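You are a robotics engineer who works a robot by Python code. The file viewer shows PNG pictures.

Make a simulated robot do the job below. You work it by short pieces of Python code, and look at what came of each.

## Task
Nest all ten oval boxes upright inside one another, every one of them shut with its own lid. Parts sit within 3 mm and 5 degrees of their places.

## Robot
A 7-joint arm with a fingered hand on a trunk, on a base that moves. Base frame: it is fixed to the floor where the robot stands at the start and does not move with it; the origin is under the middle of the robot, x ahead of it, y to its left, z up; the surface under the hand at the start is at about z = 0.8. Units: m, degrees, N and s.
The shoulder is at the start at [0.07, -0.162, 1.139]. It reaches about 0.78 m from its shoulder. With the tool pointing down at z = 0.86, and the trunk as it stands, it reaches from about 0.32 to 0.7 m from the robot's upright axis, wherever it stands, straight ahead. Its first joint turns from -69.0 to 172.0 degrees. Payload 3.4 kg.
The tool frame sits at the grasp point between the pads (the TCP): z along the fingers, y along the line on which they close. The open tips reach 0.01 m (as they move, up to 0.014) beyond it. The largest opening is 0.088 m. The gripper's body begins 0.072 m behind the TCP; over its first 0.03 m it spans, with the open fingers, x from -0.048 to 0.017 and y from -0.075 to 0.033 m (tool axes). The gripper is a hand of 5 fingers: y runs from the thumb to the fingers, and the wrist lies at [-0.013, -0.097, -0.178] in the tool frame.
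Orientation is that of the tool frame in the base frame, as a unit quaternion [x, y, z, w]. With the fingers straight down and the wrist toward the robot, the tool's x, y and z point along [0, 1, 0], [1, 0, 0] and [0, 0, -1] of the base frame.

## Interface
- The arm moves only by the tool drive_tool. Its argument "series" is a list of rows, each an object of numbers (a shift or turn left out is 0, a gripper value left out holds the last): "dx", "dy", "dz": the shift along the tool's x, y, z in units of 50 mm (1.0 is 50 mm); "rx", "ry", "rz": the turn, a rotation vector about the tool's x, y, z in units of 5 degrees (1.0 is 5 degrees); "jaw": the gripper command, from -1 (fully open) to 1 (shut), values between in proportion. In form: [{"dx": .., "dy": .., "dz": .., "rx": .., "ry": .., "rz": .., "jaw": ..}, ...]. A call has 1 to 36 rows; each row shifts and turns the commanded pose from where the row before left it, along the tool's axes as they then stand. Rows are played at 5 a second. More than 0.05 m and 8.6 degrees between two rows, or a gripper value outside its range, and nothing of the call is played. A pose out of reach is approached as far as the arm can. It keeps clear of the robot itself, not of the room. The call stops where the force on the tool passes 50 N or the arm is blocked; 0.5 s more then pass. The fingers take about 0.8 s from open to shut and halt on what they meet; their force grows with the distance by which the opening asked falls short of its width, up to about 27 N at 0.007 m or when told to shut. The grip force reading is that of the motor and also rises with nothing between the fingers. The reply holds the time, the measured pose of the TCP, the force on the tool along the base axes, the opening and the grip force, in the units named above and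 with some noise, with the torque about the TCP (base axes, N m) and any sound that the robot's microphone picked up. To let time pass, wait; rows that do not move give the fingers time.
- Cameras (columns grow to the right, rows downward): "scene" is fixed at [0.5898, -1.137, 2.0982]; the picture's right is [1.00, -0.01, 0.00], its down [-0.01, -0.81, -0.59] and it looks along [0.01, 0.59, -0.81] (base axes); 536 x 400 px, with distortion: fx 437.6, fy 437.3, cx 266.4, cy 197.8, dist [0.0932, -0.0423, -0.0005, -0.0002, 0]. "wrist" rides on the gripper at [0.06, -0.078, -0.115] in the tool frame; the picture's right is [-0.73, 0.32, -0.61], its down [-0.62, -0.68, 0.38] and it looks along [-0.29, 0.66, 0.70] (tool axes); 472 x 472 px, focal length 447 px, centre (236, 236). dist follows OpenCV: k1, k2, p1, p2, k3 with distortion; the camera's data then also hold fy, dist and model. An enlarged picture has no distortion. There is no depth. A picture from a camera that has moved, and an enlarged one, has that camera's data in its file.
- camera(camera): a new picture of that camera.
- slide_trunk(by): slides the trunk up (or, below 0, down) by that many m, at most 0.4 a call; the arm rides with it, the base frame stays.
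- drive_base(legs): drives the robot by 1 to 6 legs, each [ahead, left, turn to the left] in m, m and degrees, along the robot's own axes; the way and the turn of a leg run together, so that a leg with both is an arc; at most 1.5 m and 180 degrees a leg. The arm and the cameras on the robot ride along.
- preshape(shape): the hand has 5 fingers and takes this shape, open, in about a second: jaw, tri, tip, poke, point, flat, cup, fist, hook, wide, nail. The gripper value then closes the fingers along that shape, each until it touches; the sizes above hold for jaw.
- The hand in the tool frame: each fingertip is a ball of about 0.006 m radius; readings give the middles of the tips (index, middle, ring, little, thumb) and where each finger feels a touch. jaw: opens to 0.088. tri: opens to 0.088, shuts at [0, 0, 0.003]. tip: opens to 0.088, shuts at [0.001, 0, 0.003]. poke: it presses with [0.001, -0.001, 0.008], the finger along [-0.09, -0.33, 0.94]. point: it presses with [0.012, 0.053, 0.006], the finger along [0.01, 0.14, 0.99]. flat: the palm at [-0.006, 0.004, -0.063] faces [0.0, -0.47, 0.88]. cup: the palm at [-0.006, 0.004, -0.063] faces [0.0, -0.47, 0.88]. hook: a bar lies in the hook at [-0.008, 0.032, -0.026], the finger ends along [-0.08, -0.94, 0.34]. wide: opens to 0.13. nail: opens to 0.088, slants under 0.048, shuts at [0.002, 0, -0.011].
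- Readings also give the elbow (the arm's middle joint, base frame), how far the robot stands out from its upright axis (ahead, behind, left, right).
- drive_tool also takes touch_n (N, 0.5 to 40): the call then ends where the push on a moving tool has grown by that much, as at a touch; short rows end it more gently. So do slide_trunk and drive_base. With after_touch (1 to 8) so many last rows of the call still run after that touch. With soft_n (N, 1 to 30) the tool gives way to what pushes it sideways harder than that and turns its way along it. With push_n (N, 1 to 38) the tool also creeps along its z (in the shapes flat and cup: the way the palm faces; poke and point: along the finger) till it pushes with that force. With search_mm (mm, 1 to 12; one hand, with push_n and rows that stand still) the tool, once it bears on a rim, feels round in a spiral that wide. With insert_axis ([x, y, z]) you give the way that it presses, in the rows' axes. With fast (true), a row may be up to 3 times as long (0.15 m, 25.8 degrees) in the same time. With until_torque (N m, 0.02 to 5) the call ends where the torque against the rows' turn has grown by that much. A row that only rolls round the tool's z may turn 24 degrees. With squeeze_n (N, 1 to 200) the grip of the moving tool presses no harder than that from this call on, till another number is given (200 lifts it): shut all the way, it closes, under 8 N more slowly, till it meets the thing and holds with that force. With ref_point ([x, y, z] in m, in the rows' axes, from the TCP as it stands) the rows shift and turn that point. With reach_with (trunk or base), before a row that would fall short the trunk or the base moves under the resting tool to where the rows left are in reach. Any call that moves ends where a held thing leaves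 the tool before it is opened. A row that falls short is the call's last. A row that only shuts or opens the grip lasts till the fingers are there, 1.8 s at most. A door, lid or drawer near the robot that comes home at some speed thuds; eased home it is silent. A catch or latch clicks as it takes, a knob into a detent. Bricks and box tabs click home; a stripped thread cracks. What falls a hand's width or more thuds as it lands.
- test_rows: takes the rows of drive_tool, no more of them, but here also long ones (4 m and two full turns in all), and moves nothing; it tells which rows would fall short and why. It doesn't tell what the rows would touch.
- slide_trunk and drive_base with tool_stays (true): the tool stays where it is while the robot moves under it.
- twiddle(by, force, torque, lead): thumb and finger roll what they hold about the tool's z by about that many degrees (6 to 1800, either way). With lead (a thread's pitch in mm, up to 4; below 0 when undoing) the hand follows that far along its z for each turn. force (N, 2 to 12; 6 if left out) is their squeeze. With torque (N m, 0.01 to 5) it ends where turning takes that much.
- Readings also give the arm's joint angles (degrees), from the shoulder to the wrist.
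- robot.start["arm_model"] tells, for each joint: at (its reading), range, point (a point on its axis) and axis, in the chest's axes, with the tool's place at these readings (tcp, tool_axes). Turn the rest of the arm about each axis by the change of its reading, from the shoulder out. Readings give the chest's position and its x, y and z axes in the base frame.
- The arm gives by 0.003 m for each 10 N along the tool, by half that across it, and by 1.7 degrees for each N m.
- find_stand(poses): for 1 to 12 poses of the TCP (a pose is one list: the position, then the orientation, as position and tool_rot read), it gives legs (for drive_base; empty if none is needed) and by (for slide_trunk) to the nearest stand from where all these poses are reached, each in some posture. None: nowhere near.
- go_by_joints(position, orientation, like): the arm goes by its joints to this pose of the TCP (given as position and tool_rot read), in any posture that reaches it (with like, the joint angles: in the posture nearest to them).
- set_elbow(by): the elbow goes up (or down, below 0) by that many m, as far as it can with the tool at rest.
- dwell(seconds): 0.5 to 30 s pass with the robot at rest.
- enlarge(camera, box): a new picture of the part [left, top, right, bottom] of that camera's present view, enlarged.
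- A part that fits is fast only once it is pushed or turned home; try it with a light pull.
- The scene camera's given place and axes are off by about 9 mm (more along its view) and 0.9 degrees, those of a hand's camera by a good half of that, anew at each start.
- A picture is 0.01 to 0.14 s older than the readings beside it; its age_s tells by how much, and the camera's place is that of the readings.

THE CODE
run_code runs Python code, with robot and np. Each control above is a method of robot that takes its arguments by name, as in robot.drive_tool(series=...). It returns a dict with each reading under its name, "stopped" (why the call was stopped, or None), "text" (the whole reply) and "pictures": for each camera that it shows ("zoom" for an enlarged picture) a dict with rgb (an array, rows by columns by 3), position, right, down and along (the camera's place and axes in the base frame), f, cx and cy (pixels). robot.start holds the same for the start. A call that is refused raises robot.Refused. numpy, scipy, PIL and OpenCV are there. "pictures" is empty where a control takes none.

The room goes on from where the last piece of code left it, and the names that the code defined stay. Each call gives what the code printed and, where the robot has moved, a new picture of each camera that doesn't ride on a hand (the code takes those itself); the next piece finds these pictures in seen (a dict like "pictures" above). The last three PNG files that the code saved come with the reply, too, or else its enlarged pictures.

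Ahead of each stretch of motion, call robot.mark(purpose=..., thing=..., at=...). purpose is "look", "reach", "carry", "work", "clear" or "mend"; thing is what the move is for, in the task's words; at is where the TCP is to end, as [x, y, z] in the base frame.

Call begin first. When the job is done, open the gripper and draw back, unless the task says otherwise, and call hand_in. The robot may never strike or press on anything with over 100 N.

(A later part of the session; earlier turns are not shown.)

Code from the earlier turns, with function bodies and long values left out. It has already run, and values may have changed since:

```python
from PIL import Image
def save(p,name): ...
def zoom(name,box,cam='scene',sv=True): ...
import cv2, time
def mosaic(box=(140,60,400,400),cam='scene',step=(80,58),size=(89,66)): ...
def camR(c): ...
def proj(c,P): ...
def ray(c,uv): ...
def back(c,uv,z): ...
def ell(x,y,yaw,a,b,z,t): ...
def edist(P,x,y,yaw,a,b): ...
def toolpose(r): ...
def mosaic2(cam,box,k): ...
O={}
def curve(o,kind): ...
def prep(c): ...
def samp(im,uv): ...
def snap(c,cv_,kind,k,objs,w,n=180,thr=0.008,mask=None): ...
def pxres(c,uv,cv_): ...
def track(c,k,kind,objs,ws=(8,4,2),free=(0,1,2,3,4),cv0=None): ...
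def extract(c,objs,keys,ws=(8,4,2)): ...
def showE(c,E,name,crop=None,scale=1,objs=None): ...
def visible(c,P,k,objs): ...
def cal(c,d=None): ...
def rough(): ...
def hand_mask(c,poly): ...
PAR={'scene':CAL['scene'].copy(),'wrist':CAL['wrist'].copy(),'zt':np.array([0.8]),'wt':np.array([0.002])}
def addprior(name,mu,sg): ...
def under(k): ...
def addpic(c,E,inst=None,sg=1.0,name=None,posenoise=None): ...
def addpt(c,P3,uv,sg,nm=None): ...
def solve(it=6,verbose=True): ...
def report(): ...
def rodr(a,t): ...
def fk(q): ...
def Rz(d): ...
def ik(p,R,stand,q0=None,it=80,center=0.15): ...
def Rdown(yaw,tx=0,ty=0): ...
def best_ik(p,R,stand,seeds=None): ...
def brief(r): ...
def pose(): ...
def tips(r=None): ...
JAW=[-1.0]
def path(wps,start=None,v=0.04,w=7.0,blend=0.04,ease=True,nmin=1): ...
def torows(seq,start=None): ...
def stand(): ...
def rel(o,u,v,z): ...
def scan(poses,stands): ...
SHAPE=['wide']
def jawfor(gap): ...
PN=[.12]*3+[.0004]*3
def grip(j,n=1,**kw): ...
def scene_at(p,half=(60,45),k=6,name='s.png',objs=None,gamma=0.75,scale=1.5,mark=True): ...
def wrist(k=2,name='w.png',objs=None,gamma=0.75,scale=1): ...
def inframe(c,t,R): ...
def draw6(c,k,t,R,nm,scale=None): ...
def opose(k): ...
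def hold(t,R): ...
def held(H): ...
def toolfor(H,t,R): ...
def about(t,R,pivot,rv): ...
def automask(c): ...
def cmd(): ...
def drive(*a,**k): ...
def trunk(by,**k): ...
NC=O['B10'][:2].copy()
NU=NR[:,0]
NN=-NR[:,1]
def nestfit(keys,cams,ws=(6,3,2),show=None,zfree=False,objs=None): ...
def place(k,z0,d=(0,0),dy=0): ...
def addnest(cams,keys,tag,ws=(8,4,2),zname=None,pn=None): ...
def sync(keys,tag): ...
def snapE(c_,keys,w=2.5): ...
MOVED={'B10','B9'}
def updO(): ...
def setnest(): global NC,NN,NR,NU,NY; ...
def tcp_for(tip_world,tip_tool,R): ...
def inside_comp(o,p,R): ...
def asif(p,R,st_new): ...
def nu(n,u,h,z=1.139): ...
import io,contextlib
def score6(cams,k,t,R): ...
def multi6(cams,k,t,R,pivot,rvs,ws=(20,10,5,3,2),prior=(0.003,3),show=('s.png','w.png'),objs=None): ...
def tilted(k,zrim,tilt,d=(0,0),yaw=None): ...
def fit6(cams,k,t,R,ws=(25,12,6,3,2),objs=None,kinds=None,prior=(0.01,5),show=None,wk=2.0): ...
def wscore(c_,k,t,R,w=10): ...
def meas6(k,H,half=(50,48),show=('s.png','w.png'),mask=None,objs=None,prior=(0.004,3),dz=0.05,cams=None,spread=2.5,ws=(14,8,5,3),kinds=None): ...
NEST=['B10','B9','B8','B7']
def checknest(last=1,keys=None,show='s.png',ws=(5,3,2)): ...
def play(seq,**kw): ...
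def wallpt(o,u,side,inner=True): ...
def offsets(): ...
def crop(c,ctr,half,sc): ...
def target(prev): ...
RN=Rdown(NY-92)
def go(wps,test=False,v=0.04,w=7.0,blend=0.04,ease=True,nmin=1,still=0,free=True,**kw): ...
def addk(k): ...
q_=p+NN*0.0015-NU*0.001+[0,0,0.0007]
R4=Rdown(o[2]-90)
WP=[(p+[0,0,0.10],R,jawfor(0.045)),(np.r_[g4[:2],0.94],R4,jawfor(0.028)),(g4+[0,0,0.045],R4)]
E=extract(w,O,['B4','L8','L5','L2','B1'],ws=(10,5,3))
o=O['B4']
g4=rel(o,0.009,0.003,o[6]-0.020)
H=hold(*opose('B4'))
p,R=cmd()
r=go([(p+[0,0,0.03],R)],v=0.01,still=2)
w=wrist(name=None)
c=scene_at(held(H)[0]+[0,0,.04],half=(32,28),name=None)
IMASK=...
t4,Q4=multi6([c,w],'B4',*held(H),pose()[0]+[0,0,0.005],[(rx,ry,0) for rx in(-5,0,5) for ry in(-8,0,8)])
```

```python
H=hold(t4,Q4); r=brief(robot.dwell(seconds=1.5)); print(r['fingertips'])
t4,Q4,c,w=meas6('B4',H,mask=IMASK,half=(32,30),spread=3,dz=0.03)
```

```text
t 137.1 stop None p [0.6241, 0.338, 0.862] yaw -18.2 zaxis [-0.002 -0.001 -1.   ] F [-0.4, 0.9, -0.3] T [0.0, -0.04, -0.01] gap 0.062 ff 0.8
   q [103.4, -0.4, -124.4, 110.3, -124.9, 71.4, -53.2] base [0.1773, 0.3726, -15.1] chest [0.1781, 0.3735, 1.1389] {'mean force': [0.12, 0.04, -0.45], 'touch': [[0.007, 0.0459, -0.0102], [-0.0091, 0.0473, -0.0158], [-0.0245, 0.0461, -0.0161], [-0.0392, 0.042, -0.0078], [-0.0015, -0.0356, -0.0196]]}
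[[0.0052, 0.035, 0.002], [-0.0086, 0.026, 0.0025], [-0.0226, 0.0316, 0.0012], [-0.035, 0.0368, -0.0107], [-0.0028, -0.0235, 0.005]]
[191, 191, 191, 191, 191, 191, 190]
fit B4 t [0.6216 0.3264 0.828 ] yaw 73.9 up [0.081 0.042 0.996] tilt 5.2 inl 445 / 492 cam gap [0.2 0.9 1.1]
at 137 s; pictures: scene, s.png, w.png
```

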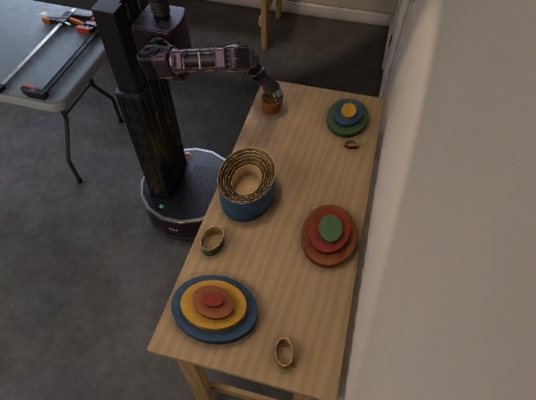

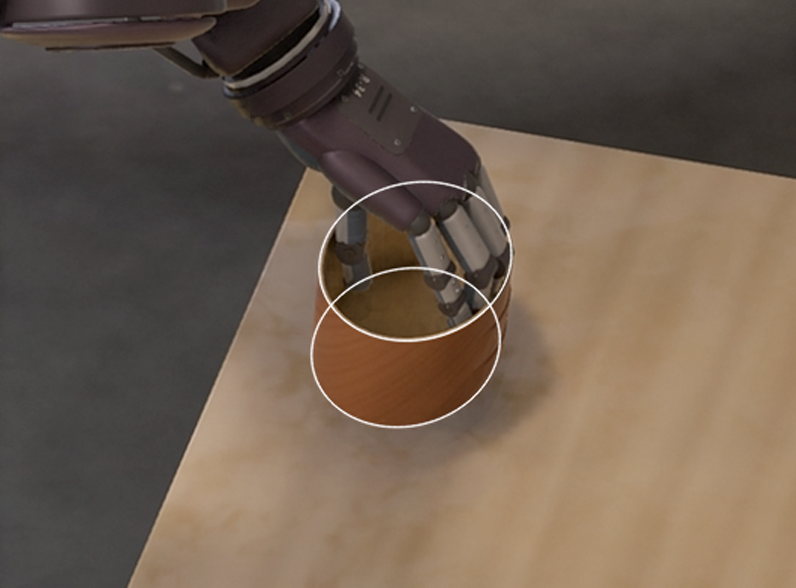

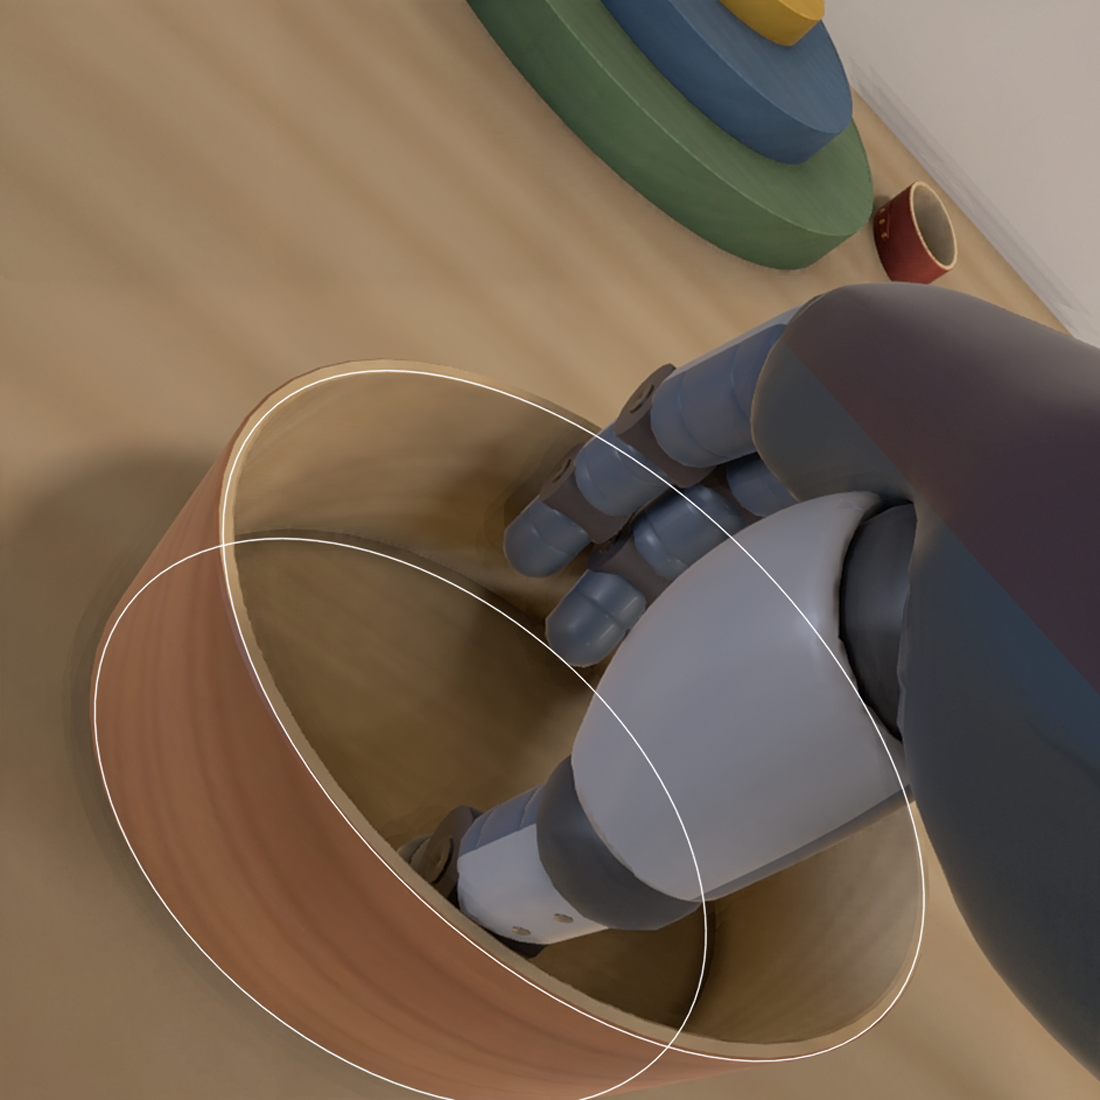

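```python
def renest():
    for i,k in enumerate([k for k in NEST if k[0]=='B']):
        a,b,h=PAR['s'+k]; z0=PAR['zt'][0]+0.0041*i; O[k][3:]=[a,b,z0,z0+h]
    with contextlib.redirect_stdout(io.StringIO()): c=checknest(last=0,show='s0.png')
    setnest(); offsets(); return c
c=renest(); H=hold(t4,Q4); Ct,Yt,Zt=target('B5')
WP=[toolfor(H,np.r_[t4[:2]*0.75+Ct*0.25,0.94],Rz(74)),toolfor(H,np.r_[Ct,0.943],Rz(Yt)),toolfor(H,np.r_[Ct,0.895],Rz(Yt))]
go(WP,test=True,v=0.035,blend=0.04); r=go(WP,v=0.035,w=4,blend=0.04,still=2); print(r['fingertips'])
t4,Q4,c,w=meas6('B4',H,mask=IMASK,half=(42,42),spread=2,dz=0.03); print(held(H)[0],Ct,Yt)
```

```text
B10 abs 0.0 0.0 yaw 0.0
B9 abs -1.2 -0.7 yaw -0.3  rel -1.2 -0.7 |1.3| yaw -0.3
B8 abs 0.1 0.1 yaw -3.1  rel 1.2 0.8 |1.5| yaw -2.9
B7 abs 0.4 -1.8 yaw -2.8  rel 0.3 -1.9 |1.9| yaw 0.4
B6 abs -0.6 -0.6 yaw -2.2  rel -0.9 1.2 |1.6| yaw 0.6
B5 abs 0.2 -1.3 yaw -0.7  rel 0.8 -0.8 |1.1| yaw 1.6
18 every row is in reach
t 142.0 stop None p [0.5251, -0.118, 0.9293] yaw -16.6 zaxis [ 0.075  0.043 -0.996] F [0.7, 0.2, 0.7] T [-0.01, -0.02, 0.0] gap 0.062 ff 0.2
   q [115.8, 88.3, -124.1, 109.3, -108.9, 44.0, -148.6] base [0.1773, 0.3726, -15.1] chest [0.1771, 0.3727, 1.1394] {'mean force': [0.25, -0.03, -0.45], 'touch': [[0.007, 0.0451, -0.0104], [-0.0088, 0.0468, -0.016], [-0.0253, 0.0468, -0.0172], [-0.0397, 0.0415, -0.0081], [-0.0007, -0.035, -0.0197]], "joints allow a turn about the tool's z of": [80.0, -10.0]}
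   rows 20 err mm [-1.7  0.2 -0.3] deg [-0.01  0.17 -0.04]
[[0.0052, 0.035, 0.002], [-0.0086, 0.026, 0.0025], [-0.0226, 0.0316, 0.0012], [-0.035, 0.0368, -0.0107], [-0.0025, -0.0254, 0.0047]]
[260, 259, 259, 258, 258, 257, 255]
fit B4 t [ 0.5261 -0.129   0.8955] yaw 76.0 up [0.007 0.014 1.   ] tilt 0.9 inl 505 / 605 cam gap [-0.3  0.1 -0.1]
[ 0.52557514 -0.12817405  0.89474315] [ 0.52740598 -0.12831764] 75.60003772805982
at 142 s; pictures: scene, s0.png, s.png, w.png
```

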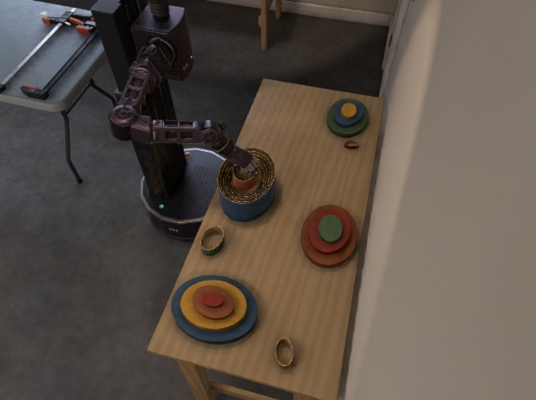

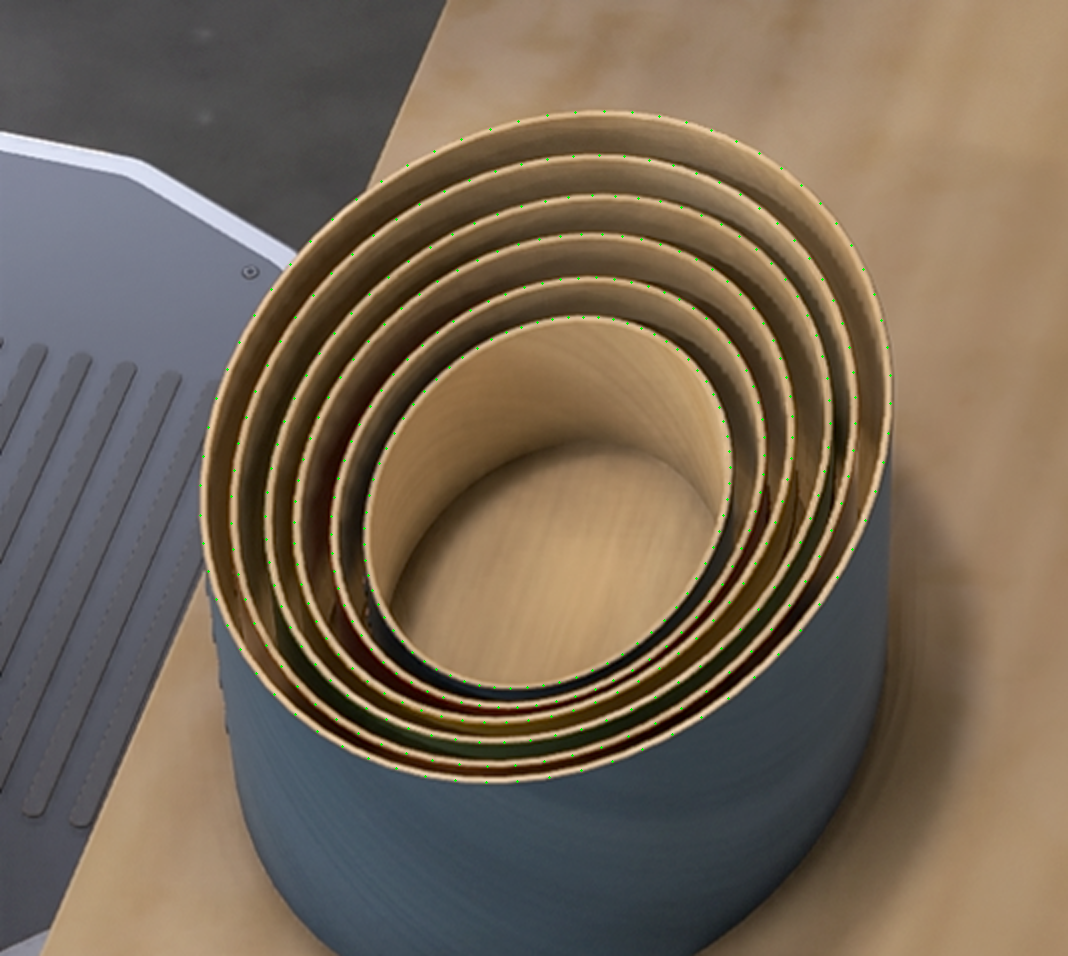

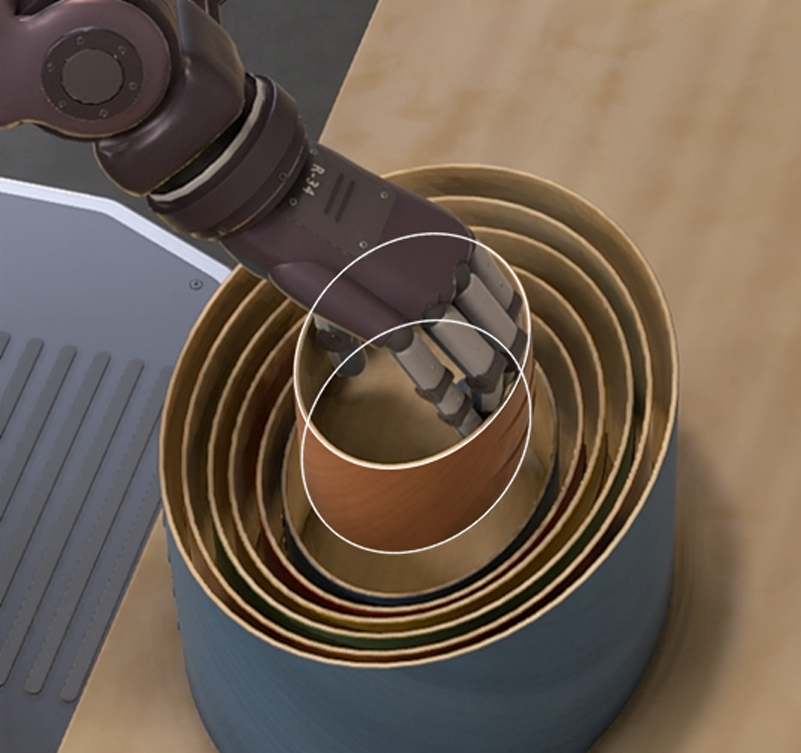

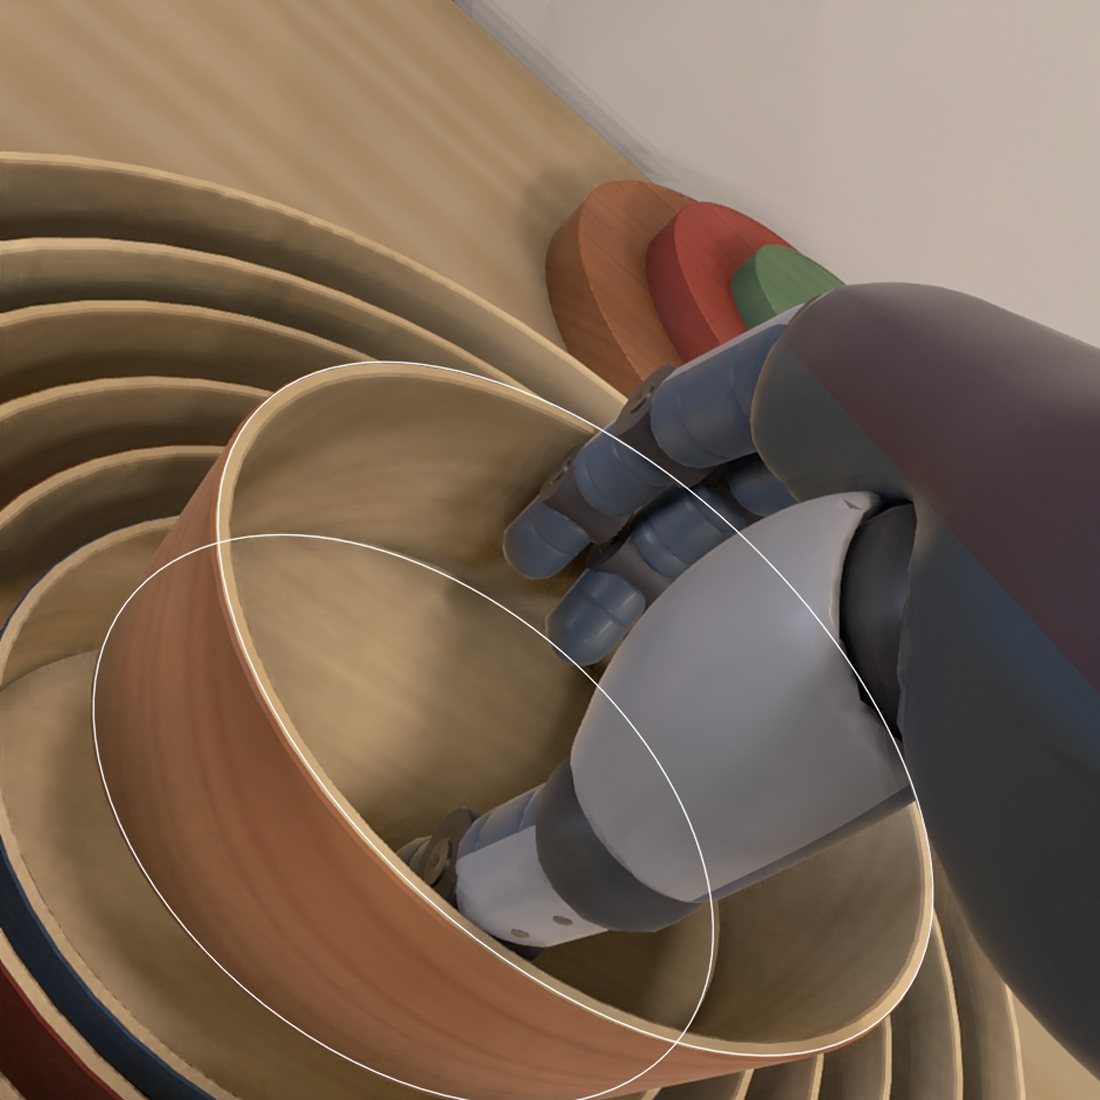

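```python
H=hold(t4,Q4); Yt-=0.8
r=go([toolfor(H,np.r_[Ct,Zt+0.012],Rz(Yt)),toolfor(H,np.r_[Ct,Zt+0.0002],Rz(Yt))],v=0.013,w=3,still=2)
addk('B4'); c=checknest(); offsets()
```

```text
t 144.1 stop None p [0.5258, -0.1184, 0.8587] yaw -17.7 zaxis [ 0.084  0.054 -0.995] F [0.0, -0.8, 1.0] T [0.01, 0.03, -0.02] gap 0.062 ff 0.2
   q [105.2, 84.7, -128.4, 106.0, -120.5, 30.4, -136.7] base [0.1773, 0.3726, -15.1] chest [0.1771, 0.3729, 1.1349] {'mean force': [0.15, -0.24, -0.21], 'touch': [[0.007, 0.0452, -0.0104], [-0.0089, 0.0467, -0.0158], [-0.0252, 0.0462, -0.0177], [-0.0395, 0.0417, -0.0084], [-0.0008, -0.0346, -0.0197]], "joints allow a turn about the tool's z of": [130.0, 0.0]}
   rows 10 err mm [-0.6 -0.6 -0. ] deg [-0.1  -0.08  0.06]
B10 along 0.1 far 0.0 mm yaw -0.1 ztop 0.9141 inl 329 / 330
B9 along -1.1 far -0.6 mm yaw -0.4 ztop 0.9075 inl 327 / 332
B8 along 0.1 far 0.1 mm yaw -3.2 ztop 0.9012 inl 328 / 336
B7 along 0.4 far -1.7 mm yaw -2.9 ztop 0.8949 inl 324 / 331
B6 along -0.5 far -0.5 mm yaw -2.4 ztop 0.8887 inl 316 / 323
B5 along 0.3 far -1.0 mm yaw -1.3 ztop 0.8820 inl 298 / 302
B4 along -0.9 far -1.0 mm yaw -1.5 ztop 0.8759 inl 250 / 268
B10 abs 0.1 0.0 yaw -0.1
B9 abs -1.1 -0.6 yaw -0.4  rel -1.2 -0.6 |1.3| yaw -0.3
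B8 abs 0.1 0.1 yaw -3.2  rel 1.2 0.7 |1.4| yaw -2.9
B7 abs 0.4 -1.7 yaw -2.9  rel 0.3 -1.9 |1.9| yaw 0.3
B6 abs -0.5 -0.5 yaw -2.4  rel -0.9 1.2 |1.5| yaw 0.6
B5 abs 0.3 -1.0 yaw -1.3  rel 0.8 -0.5 |0.9| yaw 1.1
B4 abs -0.9 -1.0 yaw -1.5  rel -1.1 0.0 |1.1| yaw -0.2
at 144 s; pictures: scene, s.png
```

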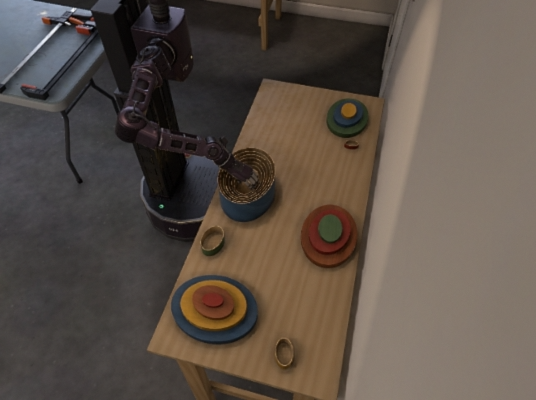

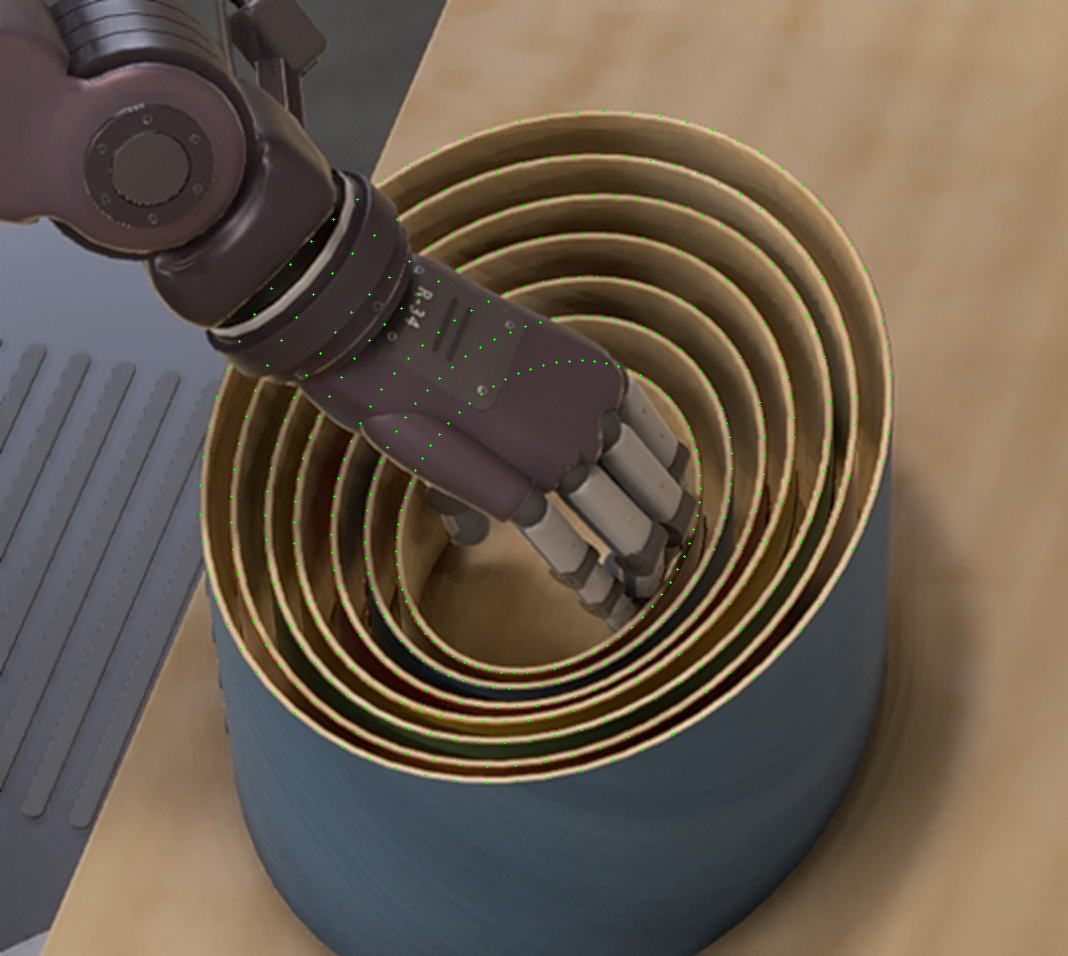

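```python
robot.mark(purpose='clear',thing='orange box 4',at=(cmd()[0]+[0,0,0.09]).tolist())
p,R=cmd(); q_=p+NN*0.0012+NU*0.0006; r=play([(q_,R,JAW[0])]+[(q_,R,jawfor(0.02))]*4,squeeze_n=200); c=checknest(); offsets()
```

```text
t 145.3 stop stopped in row 3: the held thing left the tool; the commanded pose is now the measured one p [0.5272, -0.1158, 0.8584] yaw -17.6 zaxis [ 0.085  0.053 -0.995] F [0.8, 0.2, -0.3] T [-0.01, 0.0, 0.01] gap 0.0188 ff 0.1
   q [105.1, 84.5, -128.3, 105.9, -120.5, 30.5, -136.5] base [0.1773, 0.3726, -15.1] chest [0.1771, 0.3728, 1.1348] {'mean force': [-0.45, 0.57, -0.12], "joints allow a turn about the tool's z of": [120.0, 0.0], 'stopped in row 3': 'the held thing left the tool; the commanded pose is now the measured one'}
   tips [[0.0056, 0.0169, 0.0032], [-0.0091, 0.0161, 0.0029], [-0.0232, 0.0168, 0.0005], [-0.0358, 0.018, -0.0092], [-0.0004, -0.017, 0.0028]]
B10 along 0.1 far 0.0 mm yaw -0.1 ztop 0.9141 inl 327 / 331
B9 along -1.1 far -0.6 mm yaw -0.4 ztop 0.9075 inl 325 / 329
B8 along 0.1 far 0.1 mm yaw -3.3 ztop 0.9012 inl 332 / 337
B7 along 0.4 far -1.8 mm yaw -2.9 ztop 0.8949 inl 325 / 331
B6 along -0.4 far -0.7 mm yaw -2.4 ztop 0.8887 inl 314 / 319
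B5 along 0.5 far -1.9 mm yaw -1.5 ztop 0.8820 inl 298 / 302
B4 along 0.4 far -4.7 mm yaw -2.8 ztop 0.8759 inl 230 / 241
B10 abs 0.1 0.0 yaw -0.1
B9 abs -1.1 -0.6 yaw -0.4  rel -1.2 -0.6 |1.3| yaw -0.3
B8 abs 0.1 0.1 yaw -3.3  rel 1.2 0.8 |1.5| yaw -2.9
B7 abs 0.4 -1.8 yaw -2.9  rel 0.3 -1.9 |1.9| yaw 0.4
B6 abs -0.4 -0.7 yaw -2.4  rel -0.9 1.0 |1.3| yaw 0.5
B5 abs 0.5 -1.9 yaw -1.5  rel 1.0 -1.2 |1.5| yaw 0.9
B4 abs 0.4 -4.7 yaw -2.8  rel -0.1 -2.8 |2.8| yaw -1.4
at 145 s; pictures: scene, s.png
```

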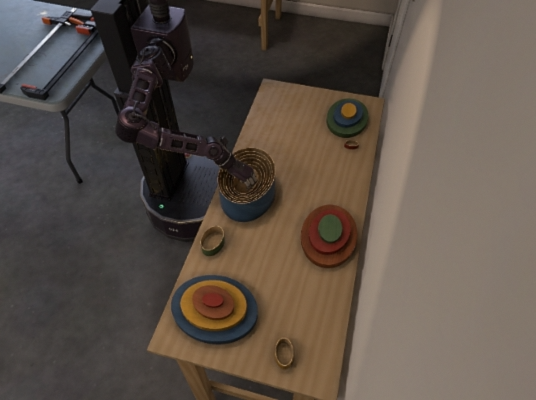

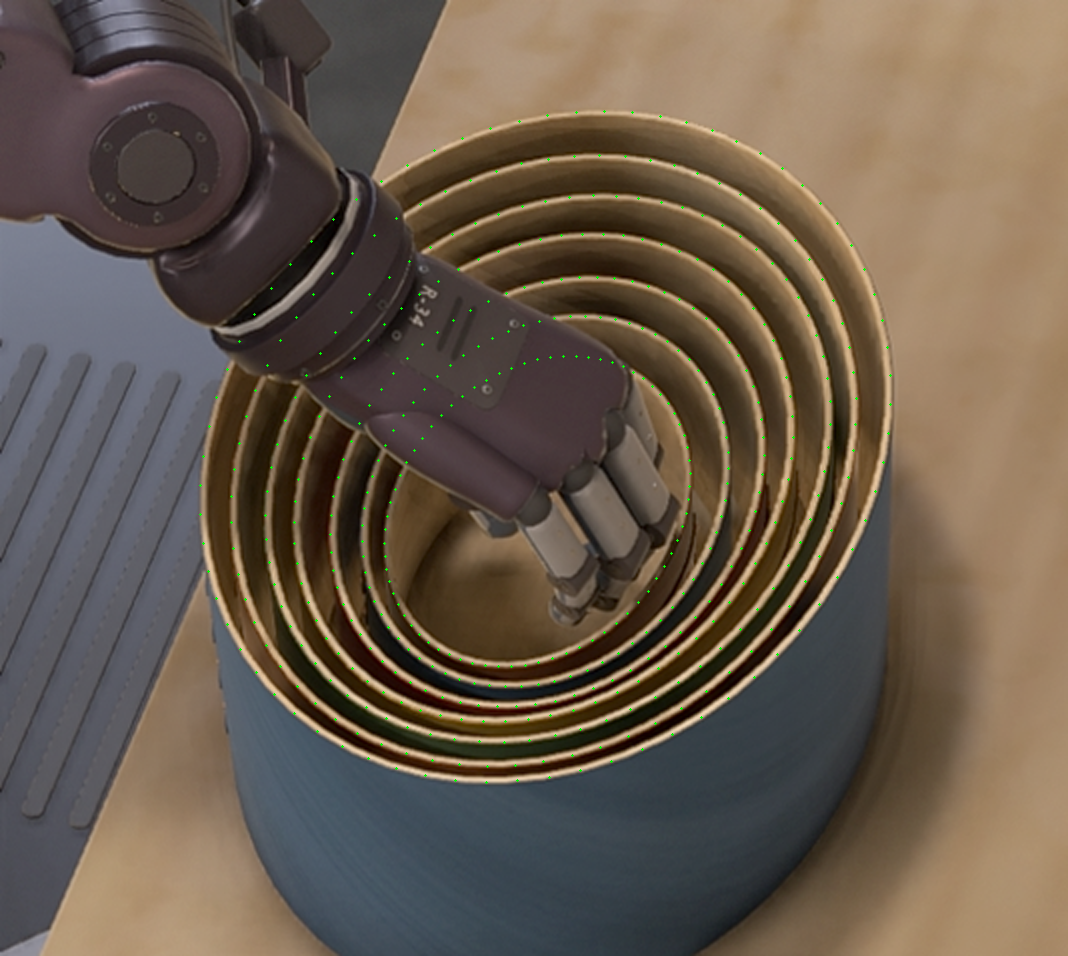

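```python
p,R=cmd(); robot.mark(purpose='mend',thing='orange box 4',at=(p+NN*0.007).tolist())
r=go([(p+NN*0.0065,R)],v=0.002,still=2,free=False,ease=False); print(r['fingertips']); c=checknest(); offsets()
```

```text
t 146.6 stop None p [0.5326, -0.1194, 0.8586] yaw -17.6 zaxis [ 0.087  0.054 -0.995] F [-0.4, 0.0, -0.1] T [-0.02, -0.01, -0.02] gap 0.0192 ff 0.0
   q [104.8, 83.3, -128.1, 104.7, -120.0, 30.1, -136.4] base [0.1773, 0.3726, -15.1] chest [0.1771, 0.3729, 1.1348] {'mean force': [-0.07, 0.07, 0.2], "joints allow a turn about the tool's z of": [120.0, 0.0]}
   rows 6 err mm [-0.9 -2.   0.2] deg [ 0.07 -0.09  0.  ]
[[0.0056, 0.0169, 0.0032], [-0.0091, 0.0161, 0.0029], [-0.0227, 0.0168, 0.0007], [-0.0358, 0.018, -0.0092], [-0.0004, -0.017, 0.0028]]
B10 along 0.1 far 0.0 mm yaw -0.1 ztop 0.9141 inl 331 / 340
B9 along -1.1 far -0.6 mm yaw -0.3 ztop 0.9075 inl 329 / 335
B8 along 0.1 far 0.1 mm yaw -3.3 ztop 0.9012 inl 326 / 329
B7 along 0.4 far -1.7 mm yaw -2.9 ztop 0.8949 inl 330 / 336
B6 along -0.5 far -0.4 mm yaw -2.4 ztop 0.8887 inl 318 / 322
B5 along 0.5 far -1.5 mm yaw -1.5 ztop 0.8820 inl 300 / 311
B4 along -0.2 far -1.0 mm yaw -1.3 ztop 0.8759 inl 165 / 185
B10 abs 0.1 0.0 yaw -0.1
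B9 abs -1.1 -0.6 yaw -0.3  rel -1.2 -0.7 |1.3| yaw -0.3
B8 abs 0.1 0.1 yaw -3.3  rel 1.2 0.8 |1.5| yaw -2.9
B7 abs 0.4 -1.7 yaw -2.9  rel 0.3 -1.9 |1.9| yaw 0.3
B6 abs -0.5 -0.4 yaw -2.4  rel -0.9 1.3 |1.6| yaw 0.5
B5 abs 0.5 -1.5 yaw -1.5  rel 1.0 -1.1 |1.4| yaw 0.9
B4 abs -0.2 -1.0 yaw -1.3  rel -0.7 0.5 |0.9| yaw 0.2
at 147 s; pictures: scene, s.png
```

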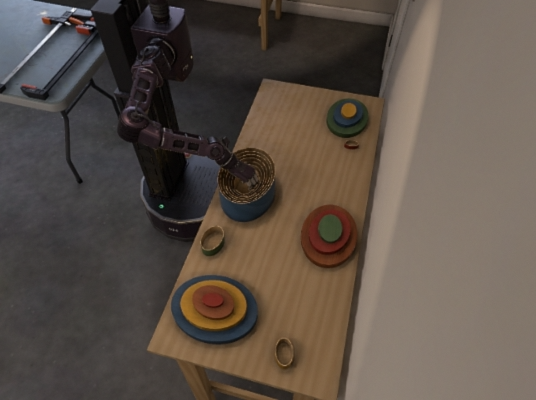

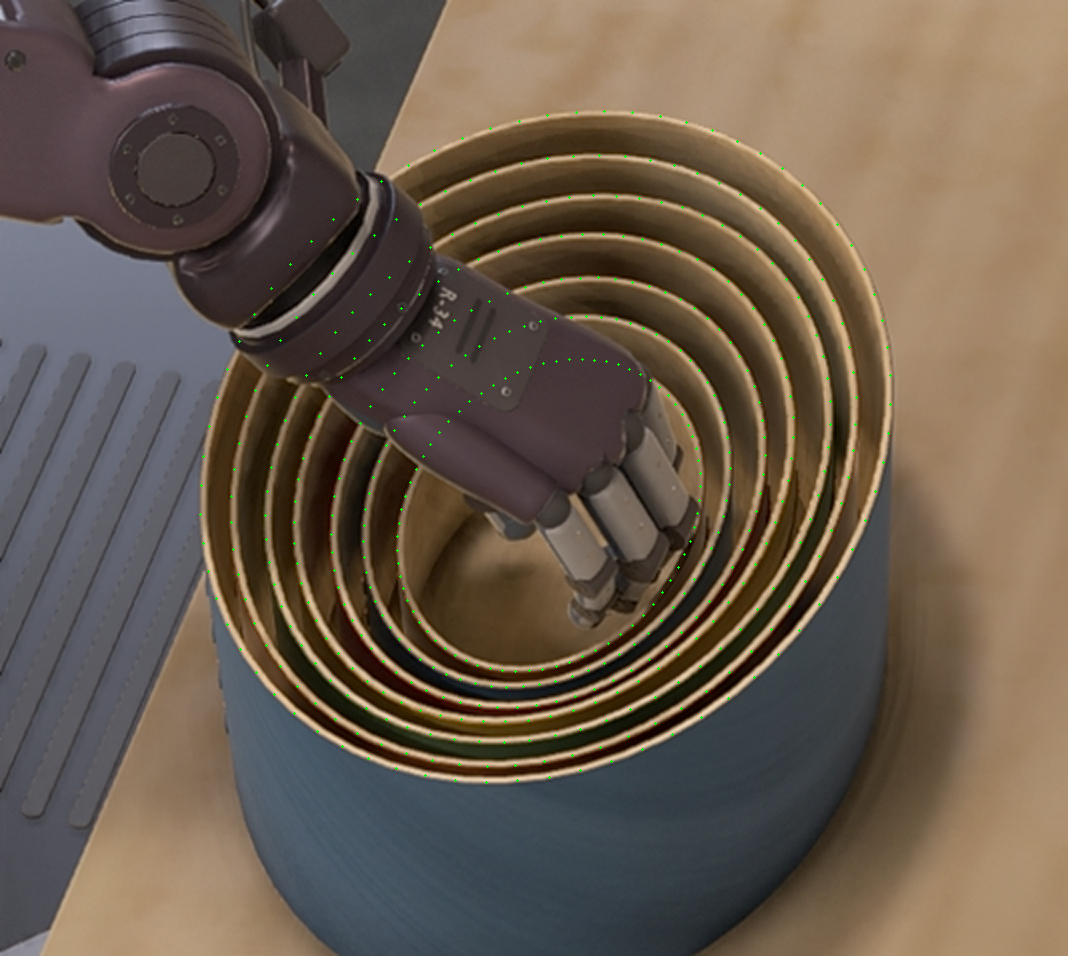

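```python
o=O['B3']; R3=Rdown(o[2]-90); g3=rel(o,0.001,0,o[6]-0.0005); st3=(-0.05,-0.02,-15,1.139)
gN=np.r_[NC,0.885]
scan([(g3,R3),(g3+[0,0,.14],R3),(gN,RN),(gN+[0,0,.09],RN)],[st3,(-0.08,0,-15,1.139),(-0.08,0.05,-15,1.139),(-0.08,0.05,-25,1.139)])
```

```text
[ -0.08    0.05  -25.      1.139] [32. 22. 23. 22.] n=-0.090
[ -0.08    0.05  -15.      1.139] [29. 19. 25. 21.] n=-0.090
[ -0.08    0.    -15.      1.139] [24. 16. 23. 19.] n=-0.077
[ -0.05   -0.02  -15.      1.139] [19. 13. 20. 18.] n=-0.043
at 147 s; pictures: none, as the robot has not moved
```

```python
st3=(0.01,0.12,-15,1.139); scan([(g3,R3),(g3+[0,0,.14],R3),(gN,RN),(gN+[0,0,.09],RN)],[st3])
pa,Ra=asif(np.r_[g3[:2],0.95],R3,st3); p,R=cmd()
robot.mark(purpose='reach',thing='green box 3',at=g3.tolist())
r=go([(p-NN*0.005+[0,0,0.004],R),(p-NN*0.005+[0,0,0.07],R),(pa,Ra,jawfor(0.085))],v=0.03,blend=0.025)
r=brief(robot.preshape(shape='tri')); SHAPE[0]='tri'; JAW[0]=-1.0; print(r['fingertips'])
r=drive(*st3[:3])
r=go([(g3+[0,0,0.05],R3)],v=0.03,still=2); w=wrist(k=2,objs={'B3':O['B3'],'B10':O['B10']})
```

```text
[ 1.000e-02  1.200e-01 -1.500e+01  1.139e+00] [33. 18. 20. 18.] n=-0.022
t 148.5 stop None p [0.58, -0.0973, 0.95] yaw -24.9 zaxis [ 0.003 -0.001 -1.   ] F [-0.3, 0.2, 0.6] T [0.0, 0.01, 0.03] gap 0.0812 ff 0.1
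   q [111.9, 73.9, -118.0, 106.0, -114.3, 55.1, -129.1] base [0.1773, 0.3726, -15.1] chest [0.1774, 0.3728, 1.1348] {"joints allow a turn about the tool's z of": [70.0, -20.0]}
   rows 7 err mm [ 0.  -1.7  0. ] deg [-0.03 -0.16 -0.02]
t 149.4 stop None p [0.5805, -0.0971, 0.9503] yaw -24.8 zaxis [ 0.003 -0.001 -1.   ] F [0.2, 1.1, -0.7] T [0.01, 0.01, -0.01] gap 0.0878 ff 0.1
   q [112.0, 73.8, -118.0, 105.9, -114.3, 55.1, -129.2] base [0.1773, 0.3726, -15.1] chest [0.1775, 0.3729, 1.1348] 
[[0.0067, 0.0489, 0.0023], [-0.0069, 0.0498, 0.003], [-0.0211, -0.0067, -0.0444], [-0.0315, -0.0069, -0.047], [0.0004, -0.05, 0.0012]]
t 151.9 stop None p [0.4134, -0.3462, 0.95] yaw -24.5 zaxis [ 0.002  0.001 -1.   ] F [-0.3, 0.6, 0.2] T [0.01, 0.03, -0.01] gap 0.0878 ff 0.0
   q [111.9, 73.8, -118.0, 105.9, -114.3, 55.1, -129.2] base [0.0105, 0.1246, -14.9] chest [0.0093, 0.1222, 1.1353] 
t 153.2 stop None p [0.4131, -0.3475, 0.8922] yaw -24.5 zaxis [ 0.001 -0.002 -1.   ] F [0.3, 0.2, -0.1] T [0.01, 0.01, 0.01] gap 0.0878 ff 0.1
   q [103.2, 72.3, -119.7, 104.0, -122.4, 47.2, -122.8] base [0.0104, 0.1245, -14.9] chest [0.0095, 0.1226, 1.1353] {'mean force': [0.42, 0.24, 0.09], "joints allow a turn about the tool's z of": [90.0, -20.0]}
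   rows 6 err mm [-1.2 -0.2  1.6] deg [-0.1  -0.06  0.22]
at 153 s; pictures: scene, w.png
```

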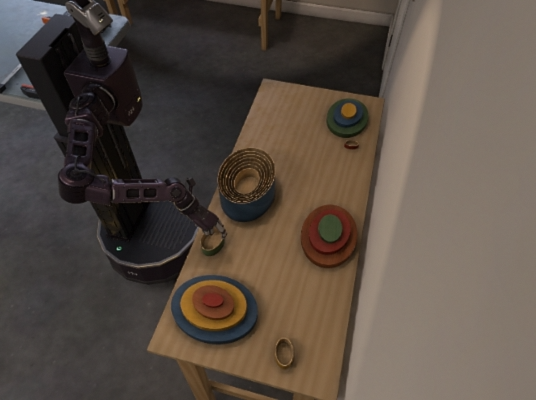

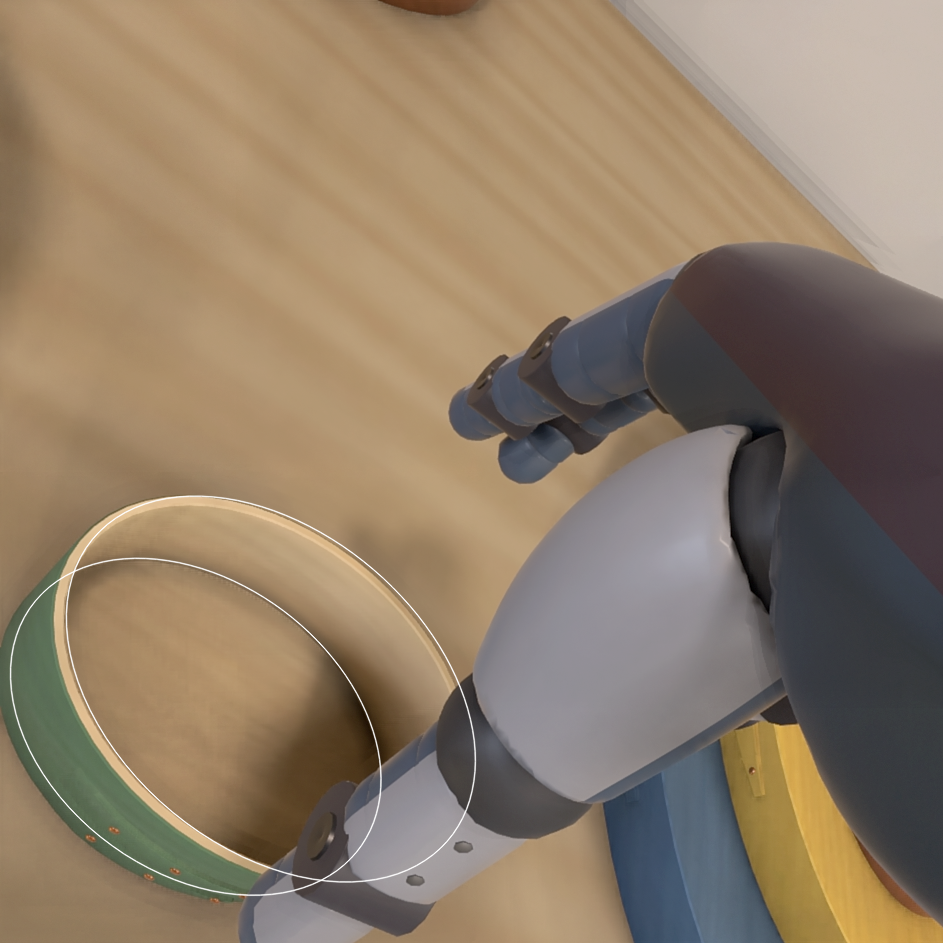

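```python
w['raw']['mask']=w['mask']=hand_mask(w,[(440,410),(540,310),(750,230),(943,280),(943,943),(790,730),(600,810),(540,850),(420,943),(230,943),(245,875),(320,775),(430,720),(480,640),(540,510),(490,490)])
c=scene_at(np.r_[O['B3'][:2],0.83],half=(30,28),name=None)
old=O['B3'].copy()
with contextlib.redirect_stdout(io.StringIO()): nestfit(['B3'],[c],ws=(4,2),show=['s.png'])
print('scene',np.round(O['B3']-old,4)); O['B3']=old.copy()
with contextlib.redirect_stdout(io.StringIO()): nestfit(['B3'],[w],ws=(5,3,1.5,1),show=['w.png'])
print('wrist',np.round(O['B3']-old,4)); O['B3']=old.copy()
tw,Qw=fit6([w],'B3',*opose('B3'),ws=(12,6,3),prior=(0.003,0.2),show=['w2.png'])
for cc in (c,):
    print(proj(cc,tips()))
v=dict(c); v['rgb']=(255*(c['rgb']/255.)**.6).astype(np.uint8); im=cv2.resize(v['rgb'],None,fx=2,fy=2,interpolation=cv2.INTER_CUBIC)
for u in proj(c,tips())*2+.5: cv2.circle(im,(int(u[0]),int(u[1])),2,(255,0,0),-1)
Image.fromarray(im).save('s2.png')
```

```text
scene [ 0.     -0.0002  0.0903  0.      0.     -0.     -0.    ]
wrist [-0.0009  0.0019  0.3551  0.      0.      0.      0.    ]
fit B3 t [ 0.4126 -0.346   0.8009] yaw 65.4 up [ 0.003 -0.001  1.   ] tilt 0.2 inl 264 / 265 cam gap [-0.  0.  0.]
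[[344.53540797 163.16149372]
 [334.52447393 183.7551188 ]
 [220.68783885 117.34381245]
 [208.88283844 126.866822  ]
 [180.58305845 109.05664854]]
at 153 s; pictures: w.png, w2.png, s2.png
```

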